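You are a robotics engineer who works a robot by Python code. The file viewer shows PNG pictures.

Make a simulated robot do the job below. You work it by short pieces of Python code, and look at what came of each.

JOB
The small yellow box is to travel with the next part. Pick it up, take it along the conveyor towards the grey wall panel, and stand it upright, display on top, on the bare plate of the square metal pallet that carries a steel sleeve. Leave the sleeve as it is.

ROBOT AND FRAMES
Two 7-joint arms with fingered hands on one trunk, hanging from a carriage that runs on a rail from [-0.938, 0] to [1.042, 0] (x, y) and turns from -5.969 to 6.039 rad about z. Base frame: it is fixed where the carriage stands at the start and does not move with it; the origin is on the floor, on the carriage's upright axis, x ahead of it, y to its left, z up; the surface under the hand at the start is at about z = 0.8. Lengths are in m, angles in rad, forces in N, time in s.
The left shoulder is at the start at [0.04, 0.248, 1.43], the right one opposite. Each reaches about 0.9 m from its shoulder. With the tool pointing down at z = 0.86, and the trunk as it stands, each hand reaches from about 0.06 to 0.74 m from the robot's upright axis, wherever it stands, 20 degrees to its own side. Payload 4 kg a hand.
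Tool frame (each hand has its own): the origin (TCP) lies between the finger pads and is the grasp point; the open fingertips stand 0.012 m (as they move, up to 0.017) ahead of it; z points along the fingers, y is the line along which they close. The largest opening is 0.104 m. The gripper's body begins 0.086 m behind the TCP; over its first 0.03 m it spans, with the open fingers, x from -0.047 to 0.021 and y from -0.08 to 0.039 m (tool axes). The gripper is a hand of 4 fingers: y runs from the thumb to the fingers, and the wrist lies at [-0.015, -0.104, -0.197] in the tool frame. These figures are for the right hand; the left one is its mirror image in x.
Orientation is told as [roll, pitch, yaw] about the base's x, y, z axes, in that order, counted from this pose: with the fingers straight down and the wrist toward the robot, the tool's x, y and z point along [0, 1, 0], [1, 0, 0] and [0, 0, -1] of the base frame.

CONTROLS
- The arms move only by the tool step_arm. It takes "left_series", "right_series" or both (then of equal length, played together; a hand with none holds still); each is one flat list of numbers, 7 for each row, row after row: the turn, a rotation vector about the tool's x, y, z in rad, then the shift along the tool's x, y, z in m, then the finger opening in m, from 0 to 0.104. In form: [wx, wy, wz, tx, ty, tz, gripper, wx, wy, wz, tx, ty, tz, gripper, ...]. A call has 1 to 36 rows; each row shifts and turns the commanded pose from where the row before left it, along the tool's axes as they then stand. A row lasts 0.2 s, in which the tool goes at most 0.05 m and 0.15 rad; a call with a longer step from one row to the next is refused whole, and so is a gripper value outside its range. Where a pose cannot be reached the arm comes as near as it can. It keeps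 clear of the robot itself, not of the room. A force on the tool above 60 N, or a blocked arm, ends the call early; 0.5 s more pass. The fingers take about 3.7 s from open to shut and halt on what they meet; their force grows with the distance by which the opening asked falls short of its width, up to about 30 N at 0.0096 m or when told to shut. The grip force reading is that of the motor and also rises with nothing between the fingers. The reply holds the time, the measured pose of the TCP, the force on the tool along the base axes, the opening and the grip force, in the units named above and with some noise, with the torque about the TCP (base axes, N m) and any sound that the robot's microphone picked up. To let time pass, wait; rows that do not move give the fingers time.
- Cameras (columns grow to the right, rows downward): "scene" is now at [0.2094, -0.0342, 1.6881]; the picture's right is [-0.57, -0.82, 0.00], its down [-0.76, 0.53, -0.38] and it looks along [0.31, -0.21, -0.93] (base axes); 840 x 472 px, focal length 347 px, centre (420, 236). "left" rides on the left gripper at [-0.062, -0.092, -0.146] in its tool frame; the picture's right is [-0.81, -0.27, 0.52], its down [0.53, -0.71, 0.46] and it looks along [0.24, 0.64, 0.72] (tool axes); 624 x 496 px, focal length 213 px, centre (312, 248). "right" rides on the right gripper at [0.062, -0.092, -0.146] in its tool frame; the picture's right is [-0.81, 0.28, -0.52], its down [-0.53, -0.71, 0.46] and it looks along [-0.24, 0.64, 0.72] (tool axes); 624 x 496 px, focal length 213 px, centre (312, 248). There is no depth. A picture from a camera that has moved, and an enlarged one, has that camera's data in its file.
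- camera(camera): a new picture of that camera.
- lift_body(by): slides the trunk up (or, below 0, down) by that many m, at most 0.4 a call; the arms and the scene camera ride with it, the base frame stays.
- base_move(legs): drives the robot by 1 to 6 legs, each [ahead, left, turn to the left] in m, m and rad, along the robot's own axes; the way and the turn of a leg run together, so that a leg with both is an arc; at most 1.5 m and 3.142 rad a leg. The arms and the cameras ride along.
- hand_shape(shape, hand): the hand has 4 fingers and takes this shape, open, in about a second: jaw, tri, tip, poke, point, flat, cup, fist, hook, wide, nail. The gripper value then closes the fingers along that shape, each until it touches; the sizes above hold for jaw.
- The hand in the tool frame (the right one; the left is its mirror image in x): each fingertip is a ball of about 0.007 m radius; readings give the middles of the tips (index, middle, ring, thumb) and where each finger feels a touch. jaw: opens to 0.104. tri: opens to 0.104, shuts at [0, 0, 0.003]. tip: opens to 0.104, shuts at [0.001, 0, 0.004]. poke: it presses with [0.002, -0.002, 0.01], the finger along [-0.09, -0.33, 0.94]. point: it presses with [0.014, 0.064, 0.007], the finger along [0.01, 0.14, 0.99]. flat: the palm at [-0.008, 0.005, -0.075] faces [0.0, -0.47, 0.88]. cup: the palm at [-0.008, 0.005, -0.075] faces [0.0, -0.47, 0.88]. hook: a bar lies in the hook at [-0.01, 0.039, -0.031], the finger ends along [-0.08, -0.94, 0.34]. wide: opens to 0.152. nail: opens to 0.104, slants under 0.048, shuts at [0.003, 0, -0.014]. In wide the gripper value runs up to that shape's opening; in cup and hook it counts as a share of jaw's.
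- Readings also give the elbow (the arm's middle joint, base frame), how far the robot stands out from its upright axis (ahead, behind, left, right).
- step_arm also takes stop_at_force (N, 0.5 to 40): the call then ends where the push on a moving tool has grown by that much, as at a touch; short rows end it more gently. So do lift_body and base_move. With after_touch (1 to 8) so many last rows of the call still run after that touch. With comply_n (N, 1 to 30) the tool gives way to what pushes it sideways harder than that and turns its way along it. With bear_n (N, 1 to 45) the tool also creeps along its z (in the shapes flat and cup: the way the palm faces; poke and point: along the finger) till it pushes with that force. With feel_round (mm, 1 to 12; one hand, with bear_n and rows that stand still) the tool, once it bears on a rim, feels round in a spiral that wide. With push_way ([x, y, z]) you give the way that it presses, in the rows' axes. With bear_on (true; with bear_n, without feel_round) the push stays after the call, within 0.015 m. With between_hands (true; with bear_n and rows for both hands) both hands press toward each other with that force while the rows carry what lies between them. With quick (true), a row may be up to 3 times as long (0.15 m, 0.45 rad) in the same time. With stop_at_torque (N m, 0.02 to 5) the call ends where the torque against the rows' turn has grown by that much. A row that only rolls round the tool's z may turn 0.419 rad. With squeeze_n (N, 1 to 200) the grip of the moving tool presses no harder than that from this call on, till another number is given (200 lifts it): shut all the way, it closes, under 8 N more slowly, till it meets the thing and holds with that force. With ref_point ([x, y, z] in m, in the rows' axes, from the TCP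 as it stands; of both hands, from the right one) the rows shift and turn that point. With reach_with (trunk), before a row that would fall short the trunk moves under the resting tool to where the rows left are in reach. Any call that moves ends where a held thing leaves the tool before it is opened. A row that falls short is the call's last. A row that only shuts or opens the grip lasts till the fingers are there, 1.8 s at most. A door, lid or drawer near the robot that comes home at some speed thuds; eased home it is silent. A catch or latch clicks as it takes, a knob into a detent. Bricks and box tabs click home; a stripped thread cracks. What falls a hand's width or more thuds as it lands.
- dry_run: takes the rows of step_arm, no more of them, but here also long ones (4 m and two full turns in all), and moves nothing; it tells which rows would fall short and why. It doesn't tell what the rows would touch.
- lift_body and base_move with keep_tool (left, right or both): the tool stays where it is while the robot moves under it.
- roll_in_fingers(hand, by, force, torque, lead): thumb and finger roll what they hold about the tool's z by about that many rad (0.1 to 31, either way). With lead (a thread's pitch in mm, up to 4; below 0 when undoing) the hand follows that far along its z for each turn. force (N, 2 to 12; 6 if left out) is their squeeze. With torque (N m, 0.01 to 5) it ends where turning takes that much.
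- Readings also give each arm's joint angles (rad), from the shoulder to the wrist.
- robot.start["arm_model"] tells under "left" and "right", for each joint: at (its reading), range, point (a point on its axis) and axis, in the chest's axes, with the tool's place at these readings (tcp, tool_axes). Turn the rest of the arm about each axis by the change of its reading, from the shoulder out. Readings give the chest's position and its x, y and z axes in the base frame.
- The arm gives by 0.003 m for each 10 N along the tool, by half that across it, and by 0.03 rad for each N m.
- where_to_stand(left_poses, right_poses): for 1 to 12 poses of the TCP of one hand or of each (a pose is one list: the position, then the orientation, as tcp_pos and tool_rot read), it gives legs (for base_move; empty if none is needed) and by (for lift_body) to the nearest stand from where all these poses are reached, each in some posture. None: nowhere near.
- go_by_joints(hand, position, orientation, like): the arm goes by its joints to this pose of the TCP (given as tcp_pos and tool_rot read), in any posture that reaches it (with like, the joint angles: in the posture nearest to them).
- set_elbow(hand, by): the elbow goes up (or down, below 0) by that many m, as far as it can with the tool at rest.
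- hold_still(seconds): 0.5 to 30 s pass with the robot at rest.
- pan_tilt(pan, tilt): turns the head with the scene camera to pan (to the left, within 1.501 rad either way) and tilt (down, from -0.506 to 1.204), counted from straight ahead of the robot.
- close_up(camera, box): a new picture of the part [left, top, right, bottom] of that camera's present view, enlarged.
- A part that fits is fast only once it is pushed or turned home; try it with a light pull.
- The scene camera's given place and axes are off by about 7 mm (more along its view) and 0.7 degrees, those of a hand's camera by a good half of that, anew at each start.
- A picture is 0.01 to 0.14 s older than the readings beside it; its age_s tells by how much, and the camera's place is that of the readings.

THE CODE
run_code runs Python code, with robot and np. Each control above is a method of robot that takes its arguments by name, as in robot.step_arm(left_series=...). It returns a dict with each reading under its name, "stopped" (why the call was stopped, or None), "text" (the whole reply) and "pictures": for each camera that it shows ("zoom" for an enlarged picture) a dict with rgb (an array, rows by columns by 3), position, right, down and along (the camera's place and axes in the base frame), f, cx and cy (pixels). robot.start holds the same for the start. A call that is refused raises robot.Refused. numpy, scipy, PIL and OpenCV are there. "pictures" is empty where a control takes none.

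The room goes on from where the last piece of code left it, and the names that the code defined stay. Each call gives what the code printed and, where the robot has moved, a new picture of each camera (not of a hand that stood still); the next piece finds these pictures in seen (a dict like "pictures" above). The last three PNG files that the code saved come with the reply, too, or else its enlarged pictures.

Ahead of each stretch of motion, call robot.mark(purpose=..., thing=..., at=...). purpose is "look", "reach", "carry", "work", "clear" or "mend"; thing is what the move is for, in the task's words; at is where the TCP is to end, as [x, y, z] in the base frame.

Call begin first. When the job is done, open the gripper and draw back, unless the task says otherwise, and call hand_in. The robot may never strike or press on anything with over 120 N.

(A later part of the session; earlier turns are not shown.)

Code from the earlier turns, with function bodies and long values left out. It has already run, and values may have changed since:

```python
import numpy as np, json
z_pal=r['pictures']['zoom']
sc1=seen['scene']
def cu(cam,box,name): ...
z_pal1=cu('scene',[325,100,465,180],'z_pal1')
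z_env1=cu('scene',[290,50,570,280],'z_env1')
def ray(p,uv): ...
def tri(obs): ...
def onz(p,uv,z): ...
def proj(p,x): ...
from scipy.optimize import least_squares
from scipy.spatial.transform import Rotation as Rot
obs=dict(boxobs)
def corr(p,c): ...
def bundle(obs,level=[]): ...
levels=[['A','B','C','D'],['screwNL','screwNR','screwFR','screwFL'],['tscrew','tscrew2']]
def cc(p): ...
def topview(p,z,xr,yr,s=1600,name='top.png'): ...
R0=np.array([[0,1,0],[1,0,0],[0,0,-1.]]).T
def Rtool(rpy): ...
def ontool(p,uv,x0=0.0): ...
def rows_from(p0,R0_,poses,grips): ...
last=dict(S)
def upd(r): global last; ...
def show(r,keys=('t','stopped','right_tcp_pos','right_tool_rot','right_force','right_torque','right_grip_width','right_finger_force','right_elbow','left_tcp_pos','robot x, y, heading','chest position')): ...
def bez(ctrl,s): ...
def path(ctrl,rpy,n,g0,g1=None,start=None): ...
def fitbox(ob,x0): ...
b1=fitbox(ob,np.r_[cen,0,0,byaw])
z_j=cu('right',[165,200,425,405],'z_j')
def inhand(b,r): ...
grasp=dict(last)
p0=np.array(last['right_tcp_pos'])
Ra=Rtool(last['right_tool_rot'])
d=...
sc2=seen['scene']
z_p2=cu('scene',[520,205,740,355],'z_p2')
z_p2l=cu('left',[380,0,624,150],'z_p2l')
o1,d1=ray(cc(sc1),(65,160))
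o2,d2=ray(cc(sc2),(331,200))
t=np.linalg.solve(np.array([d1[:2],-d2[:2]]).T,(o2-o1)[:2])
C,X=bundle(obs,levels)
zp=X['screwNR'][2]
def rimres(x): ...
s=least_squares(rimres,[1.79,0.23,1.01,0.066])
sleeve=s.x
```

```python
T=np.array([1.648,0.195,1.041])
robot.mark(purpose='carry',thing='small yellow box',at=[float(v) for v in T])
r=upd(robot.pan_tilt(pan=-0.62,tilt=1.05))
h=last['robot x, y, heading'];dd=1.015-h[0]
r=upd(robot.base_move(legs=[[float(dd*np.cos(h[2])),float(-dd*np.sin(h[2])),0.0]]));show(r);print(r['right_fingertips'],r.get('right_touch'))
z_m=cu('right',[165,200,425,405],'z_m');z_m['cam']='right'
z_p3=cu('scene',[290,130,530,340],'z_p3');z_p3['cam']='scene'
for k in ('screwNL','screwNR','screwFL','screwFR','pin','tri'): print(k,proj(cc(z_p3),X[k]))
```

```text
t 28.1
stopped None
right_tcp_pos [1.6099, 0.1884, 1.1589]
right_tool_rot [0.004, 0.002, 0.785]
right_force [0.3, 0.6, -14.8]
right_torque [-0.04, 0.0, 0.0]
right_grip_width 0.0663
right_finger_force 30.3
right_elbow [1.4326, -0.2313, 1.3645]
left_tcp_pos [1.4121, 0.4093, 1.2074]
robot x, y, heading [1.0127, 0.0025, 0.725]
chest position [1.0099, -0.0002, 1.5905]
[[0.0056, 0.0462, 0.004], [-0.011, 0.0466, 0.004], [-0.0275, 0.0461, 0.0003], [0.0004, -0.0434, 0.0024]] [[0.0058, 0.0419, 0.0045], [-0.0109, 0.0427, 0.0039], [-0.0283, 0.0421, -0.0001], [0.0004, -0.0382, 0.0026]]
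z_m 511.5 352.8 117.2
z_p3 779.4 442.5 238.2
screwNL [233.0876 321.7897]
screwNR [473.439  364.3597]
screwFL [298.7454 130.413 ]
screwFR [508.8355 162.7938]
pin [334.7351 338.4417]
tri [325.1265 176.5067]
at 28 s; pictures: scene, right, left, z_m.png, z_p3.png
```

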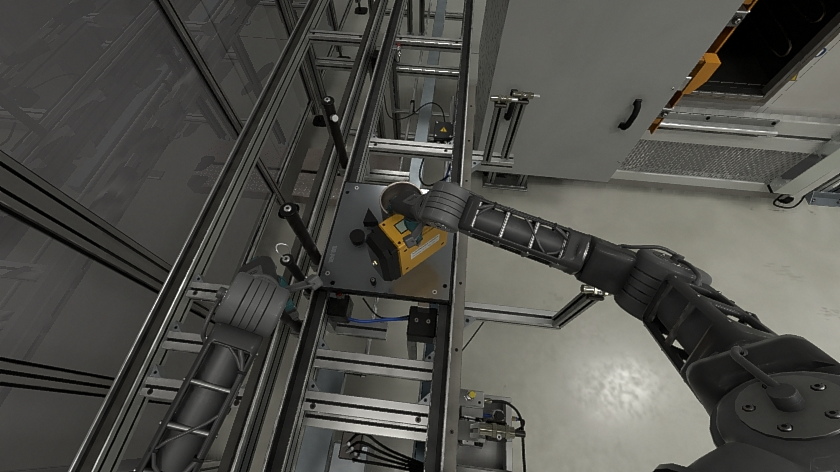

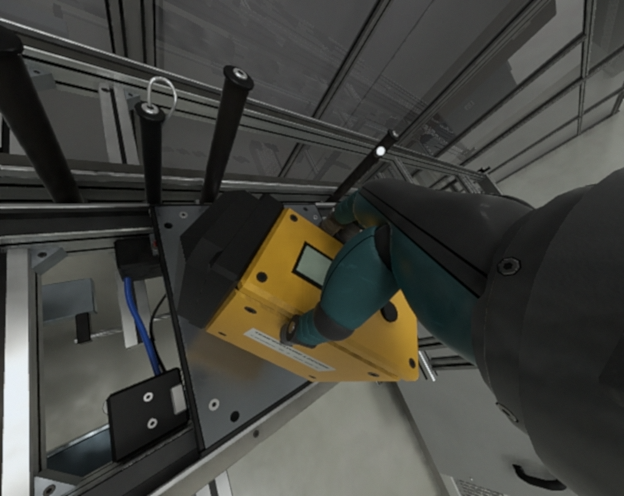

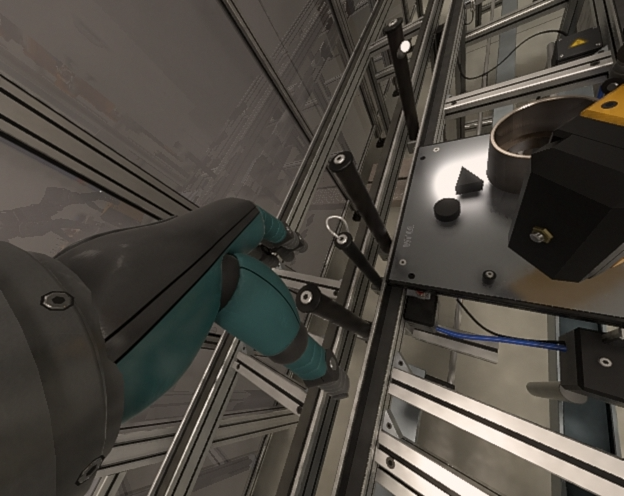

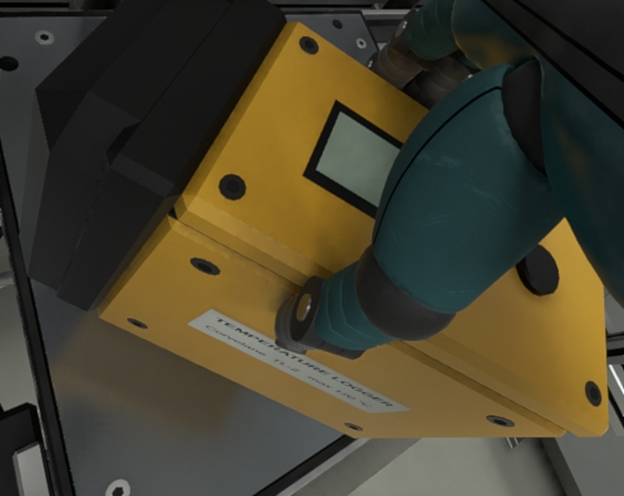

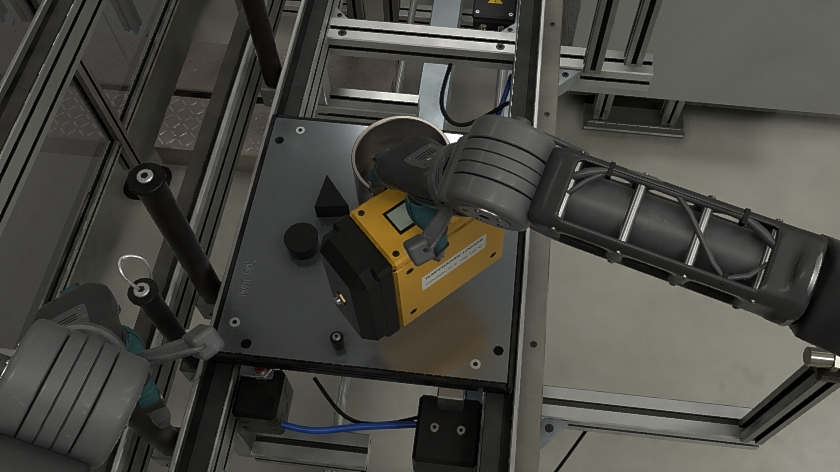

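```python
ob=[(z_m,k,uv) for k,uv in {'A':(232,187),'B':(309,45),'D':(593,393),'sUL':(205,266),'sUR':(501,421),'sLL':(137,323),'sLR':(353,427),'d4':(303,175),'d1':(335,99)}.items()]
b4=fitbox(ob,np.r_[1.62,0.17,1.18,0,0,0.78]);ih1=inhand(b4,last)
ob=[(z_j,k,uv) for k,uv in {'A':(236,186),'B':(312,43),'D':(592,393),'sUL':(206,265),'sUR':(499,420),'sLL':(134,321),'sLR':(350,424),'d4':(307,174),'d1':(339,98)}.items()]
b3=fitbox(ob,b1);ih0=inhand(b3,grasp);print(ih0,ih1)
Rw=Rot.from_euler('xyz',[b3[3],b3[4],0]).as_matrix()@ih1[1].T
rpyT=Rot.from_matrix(Rw@R0.T).as_euler('xyz');print('rpyT',rpyT)
T=np.array([1.646,0.195,1.041]);hov=T+[0,0,0.016]
rows=path([[hov[0],hov[1],1.135],[hov[0],hov[1],1.10],hov],rpyT,11,0.0)
d=robot.dry_run(right_series=rows);print(d['text'])
if d['text'].startswith('every row') and np.abs(rpyT).max()<0.06:
    robot.mark(purpose='carry',thing='small yellow box',at=[float(v) for v in T])
    r=upd(robot.step_arm(right_series=rows));show(r)
```

```text
box [ 1.6261  0.1739  1.1817 -0.0103  0.0047  0.7788] res [ 0.2 -0.6 -0.3 -0.4  0.1 -0.  -0.5  0.2 -0.8 -0.  -0.1  0.3  0.7 -0.2
 -0.1  0.3  0.9  0.5]
box [ 0.5734 -0.2851  0.9629  0.0008  0.0039  0.06  ] res [ 0.3 -0.4 -0.  -0.4  0.1 -0.2  0.1  0.1 -0.1 -0.  -0.2 -0.4  0.2  0.3
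 -0.5  0.6  0.1  0.3]
(array([-0.0219,  0.0006, -0.0236]), array([[-0.003 ,  1.    , -0.0068],
       [ 1.    ,  0.003 ,  0.0039],
       [ 0.0039, -0.0068, -1.    ]])) (array([-0.0216,  0.0012, -0.0229]), array([[-0.0062,  0.9999,  0.0143],
       [ 1.    ,  0.0062,  0.0028],
       [ 0.0027,  0.0143, -0.9999]]))
rpyT [0.0151 0.0011 0.0062]
max step 0.01550079872848588 0.10592606638382863
every row is in reach
right fingertips at the last pose, as now bent (base frame): [[1.692, 0.201, 1.052], [1.692, 0.184, 1.052], [1.692, 0.166, 1.056], [1.603, 0.194, 1.053]]
t 30.7
stopped None
right_tcp_pos [1.6456, 0.1949, 1.0544]
right_tool_rot [0.01, 0.004, 0.009]
right_force [0.0, -1.0, -15.3]
right_torque [-0.02, 0.01, -0.02]
right_grip_width 0.0663
right_finger_force 30.0
right_elbow [1.3838, -0.1306, 1.3156]
left_tcp_pos [1.4124, 0.4092, 1.2074]
robot x, y, heading [1.013, 0.0025, 0.725]
chest position [1.0102, -0.0002, 1.5905]
at 31 s; pictures: scene, right
```

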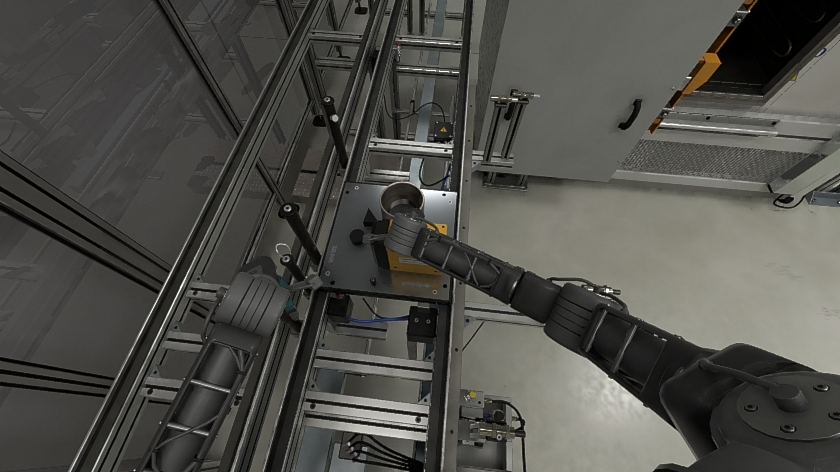

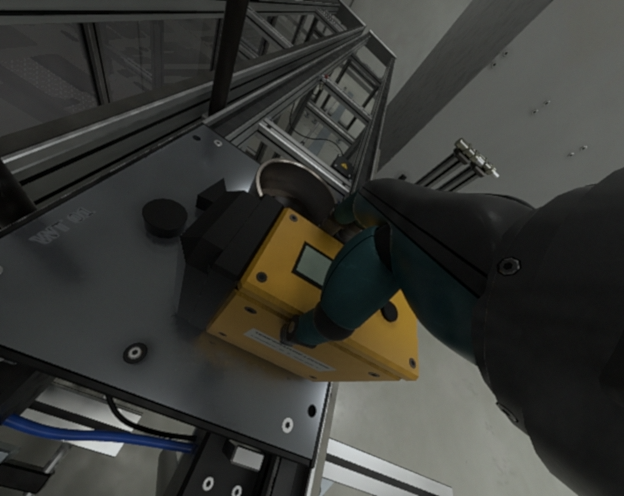

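```python
robot.mark(purpose='carry',thing='small yellow box',at=[float(v) for v in T])
dz=Rtool(last['right_tool_rot']).T@np.array([0,0,-0.002])
r=upd(robot.step_arm(right_series=([0,0,0]+[float(v) for v in dz]+[0.0])*14,stop_at_force=12));print(r['text'])
z_n=cu('left',[380,80,624,340],'z_n');z_n['cam']='left'
```

```text
t: 33.0
left_tcp_pos: [1.4125, 0.4094, 1.2074]
left_tool_rot: [0.0, 0.001, 0.725]
left_force: [-0.3, 0.0, 0.2]
left_torque: [0.02, 0.01, 0.0]
left_grip_width: 0.1037
left_finger_force: 0.0
left_shape: jaw
left_fingertips: [[-0.0055, 0.0586, 0.0032], [0.0113, 0.0583, 0.0041], [0.028, 0.0596, -0.001], [0.0004, -0.0588, 0.0023]]
left_joint angles: [0.693, 0.34, -0.993, 1.653, 0.229, -1.395, 0.974]
left_elbow: [0.9801, 0.4195, 1.3554]
right_tcp_pos: [1.6471, 0.1937, 1.0467]
right_tool_rot: [0.01, 0.002, 0.011]
right_force: [-0.2, 0.2, -12.4]
right_torque: [-0.02, -0.03, 0.02]
right_grip_width: 0.0662
right_finger_force: 30.4
right_shape: jaw
right_fingertips: [[0.0056, 0.0462, 0.004], [-0.011, 0.0466, 0.004], [-0.0275, 0.0461, 0.0003], [0.0004, -0.0434, 0.0024]]
right_touch: [[0.0062, 0.0416, 0.0039], [-0.0106, 0.0421, 0.0042], [-0.028, 0.0424, 0.0], [-0.0011, -0.0381, 0.0035]]
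right_joint angles: [0.426, 0.346, -0.604, 1.227, -0.103, -1.187, 1.286]
right_elbow: [1.3803, -0.128, 1.3179]
right joints allow a turn about the tool's z of: [1.047, -2.094]
trunk travel left (down, up): [-0.712, 0.051]
robot x, y, heading: [1.0131, 0.0025, 0.725]
stands out: [0.659, 0.094, 0.41, 0.421]
chest position: [1.0103, -0.0001, 1.5904]
chest axes: [[0.7485, 0.6631, -0.0009], [-0.6631, 0.7485, 0.0004], [0.0009, 0.0003, 1.0]]
head pan, tilt: [-0.62, 1.051]
stopped in row 9 (right hand): the force on the tool changed by as much as was asked; the commanded pose now lies on the row's line, as far along as the tool got
z_n 406.6 28.8 320.5
at 33 s; pictures: scene, right, z_n.png
```

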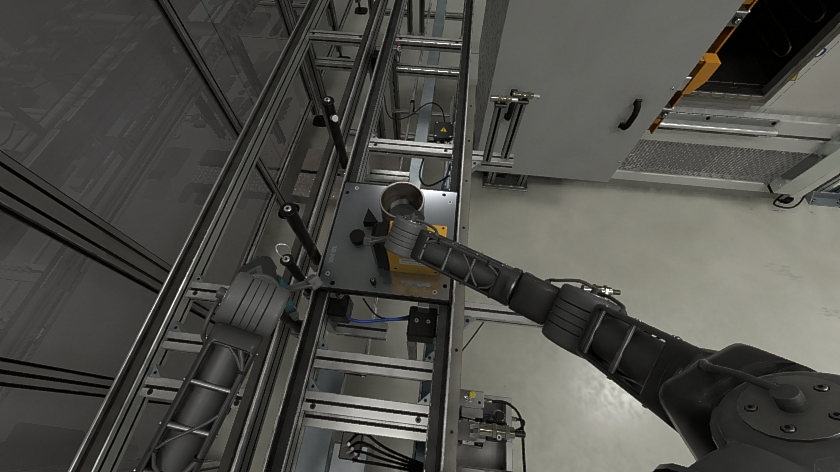

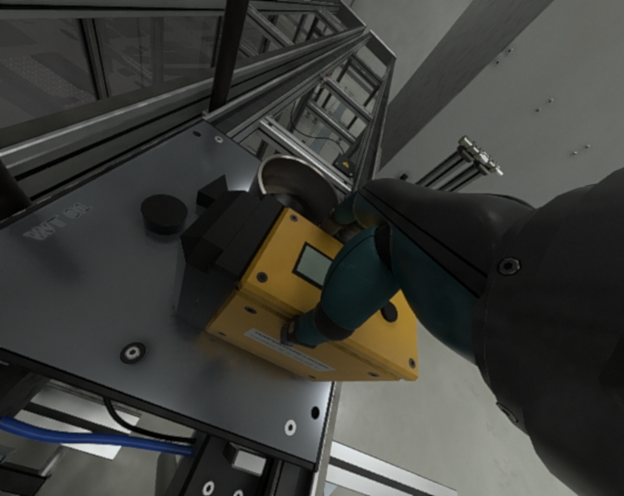

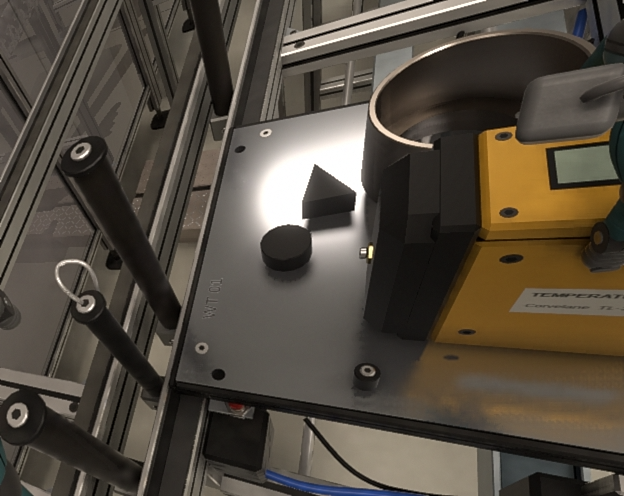

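```python
dz=Rtool(last['right_tool_rot']).T@np.array([0,0,-0.00175])
r=upd(robot.step_arm(right_series=([0,0,0]+[float(v) for v in dz]+[0.0])*2));show(r)
if r['right_force'][2]>-6:
    p0=np.array(last['right_tcp_pos']);E=np.array([1.58,0.14,1.21])
    robot.mark(purpose='clear',thing='small yellow box',at=[float(v) for v in E])
    rows=[0,0,0,0,0,0,0.104]+path([p0+[0.002,0,0.08],p0+[0.002,0,0.11],p0+[0,0,0.14],E],[0,0,0.01],10,0.104)
    r=upd(robot.step_arm(right_series=rows));print(r['text'])
    z_o=cu('left',[380,80,624,340],'z_o');z_o['cam']='left'
    z_os=cu('scene',[305,170,485,315],'z_os');z_os['cam']='scene'
```

```text
t 33.5
stopped None
right_tcp_pos [1.6471, 0.1938, 1.0464]
right_tool_rot [0.012, 0.0, 0.011]
right_force [-2.9, -0.8, -5.1]
right_torque [-0.02, -0.02, -0.03]
right_grip_width 0.0662
right_finger_force 30.2
right_elbow [1.3803, -0.128, 1.3179]
left_tcp_pos [1.4118, 0.4089, 1.2072]
robot x, y, heading [1.013, 0.0025, 0.725]
chest position [1.0104, -0.0001, 1.5907]
max step 0.031160920291521888 0.001782155923916716
t: 38.7
left_tcp_pos: [1.4136, 0.4085, 1.2084]
left_tool_rot: [0.0, -0.001, 0.725]
left_force: [-0.4, -1.0, -1.0]
left_torque: [0.02, 0.05, -0.04]
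left_grip_width: 0.1037
left_finger_force: 0.1
left_shape: jaw
left_fingertips: [[-0.0055, 0.0586, 0.0032], [0.0113, 0.0583, 0.0041], [0.028, 0.0596, -0.001], [0.0004, -0.0588, 0.0023]]
left_joint angles: [0.695, 0.342, -0.991, 1.655, 0.229, -1.396, 0.974]
left_elbow: [0.9841, 0.4165, 1.357]
right_tcp_pos: [1.5783, 0.1418, 1.2055]
right_tool_rot: [0.005, -0.003, 0.001]
right_force: [-0.5, 0.2, -0.7]
right_torque: [-0.02, -0.06, -0.02]
right_grip_width: 0.1022
right_finger_force: 0.1
right_shape: jaw
right_fingertips: [[0.0063, 0.0573, 0.0026], [-0.0114, 0.0588, 0.0036], [-0.0277, 0.0592, 0.0002], [0.0005, -0.0595, 0.0012]]
right_joint angles: [0.264, 0.534, -0.489, 1.948, -0.012, -1.688, 1.22]
right_elbow: [1.3831, -0.2044, 1.3196]
right joints allow a turn about the tool's z of: [1.047, -4.363]
trunk travel left (down, up): [-0.712, 0.051]
robot x, y, heading: [1.013, 0.0025, 0.725]
stands out: [0.647, 0.094, 0.41, 0.48]
chest position: [1.012, -0.0013, 1.5893]
chest axes: [[0.7485, 0.6631, 0.0], [-0.6631, 0.7485, 0.0], [0.0, 0.0, 1.0]]
head pan, tilt: [-0.62, 1.051]
z_o 406.6 28.8 320.5
z_os 1128.8 501.4 214.8
at 39 s; pictures: scene, right, z_o.png, z_os.png
```

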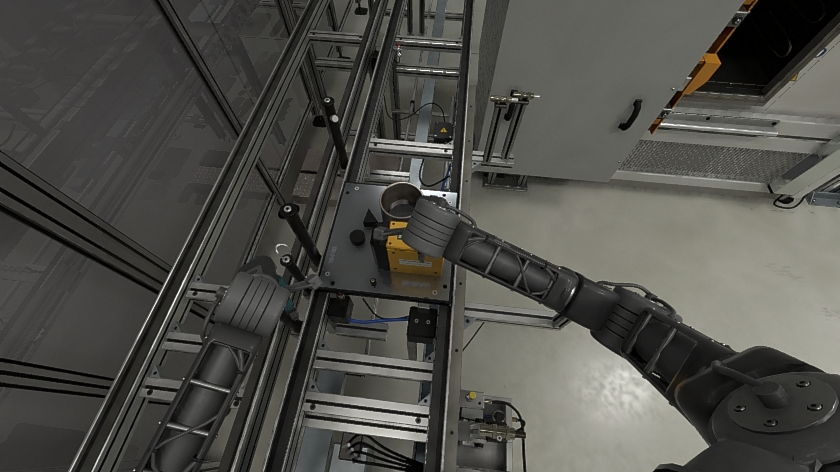

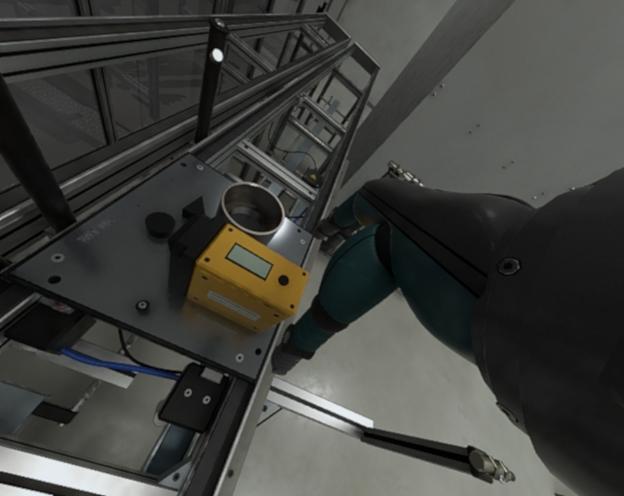

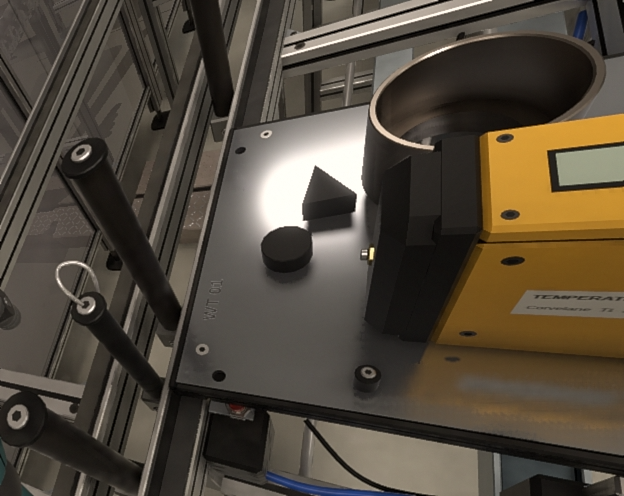

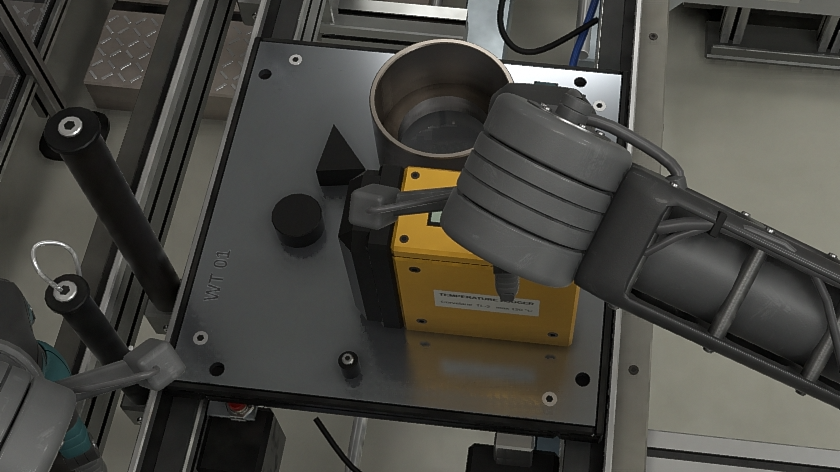

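```python
ob=[(z_os,k,uv) for k,uv in {'A':(404,239),'B':(415,175),'sUL':(414,269),'sLL':(422,321),'sLR':(553,335)}.items()]+[(z_o,k,uv) for k,uv in {'A':(510,214),'B':(505,138),'sUL':(512,261),'sLL':(468,333)}.items()]
b5=fitbox(ob,np.r_[1.648,0.172,1.068,0,0,0])
for uv in [(369,100),(445,39),(440,158),(385,62)]: print('rim radius',np.linalg.norm(onz(cc(z_os),uv,sleeve[2])[:2]-sleeve[:2]))
z_f=cu('right',[130,150,340,390],'z_f')
```

```text
box [ 1.644   0.1703  1.0694 -0.0016  0.004  -0.0002] res [-0.5 -1.6  0.1 -1.  -0.  -0.7 -0.8 -0.7 -0.5 -0.5 -0.2  1.3  0.5  0.4
  0.4  0.6  0.6  1. ]
rim radius 0.06844043785368699
rim radius 0.06487608209393873
rim radius 0.07158161902434122
rim radius 0.06651711762701222
z_f 440.4 471.1 202.5
at 39 s; pictures: z_f.png
```

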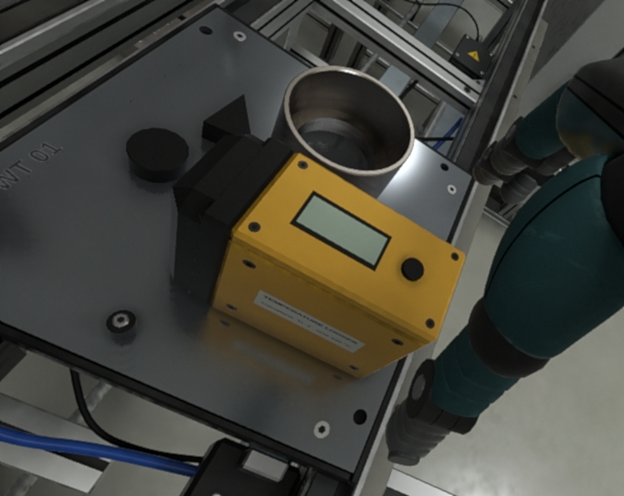

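Request:
hand_in()

```text
Handed in.
```

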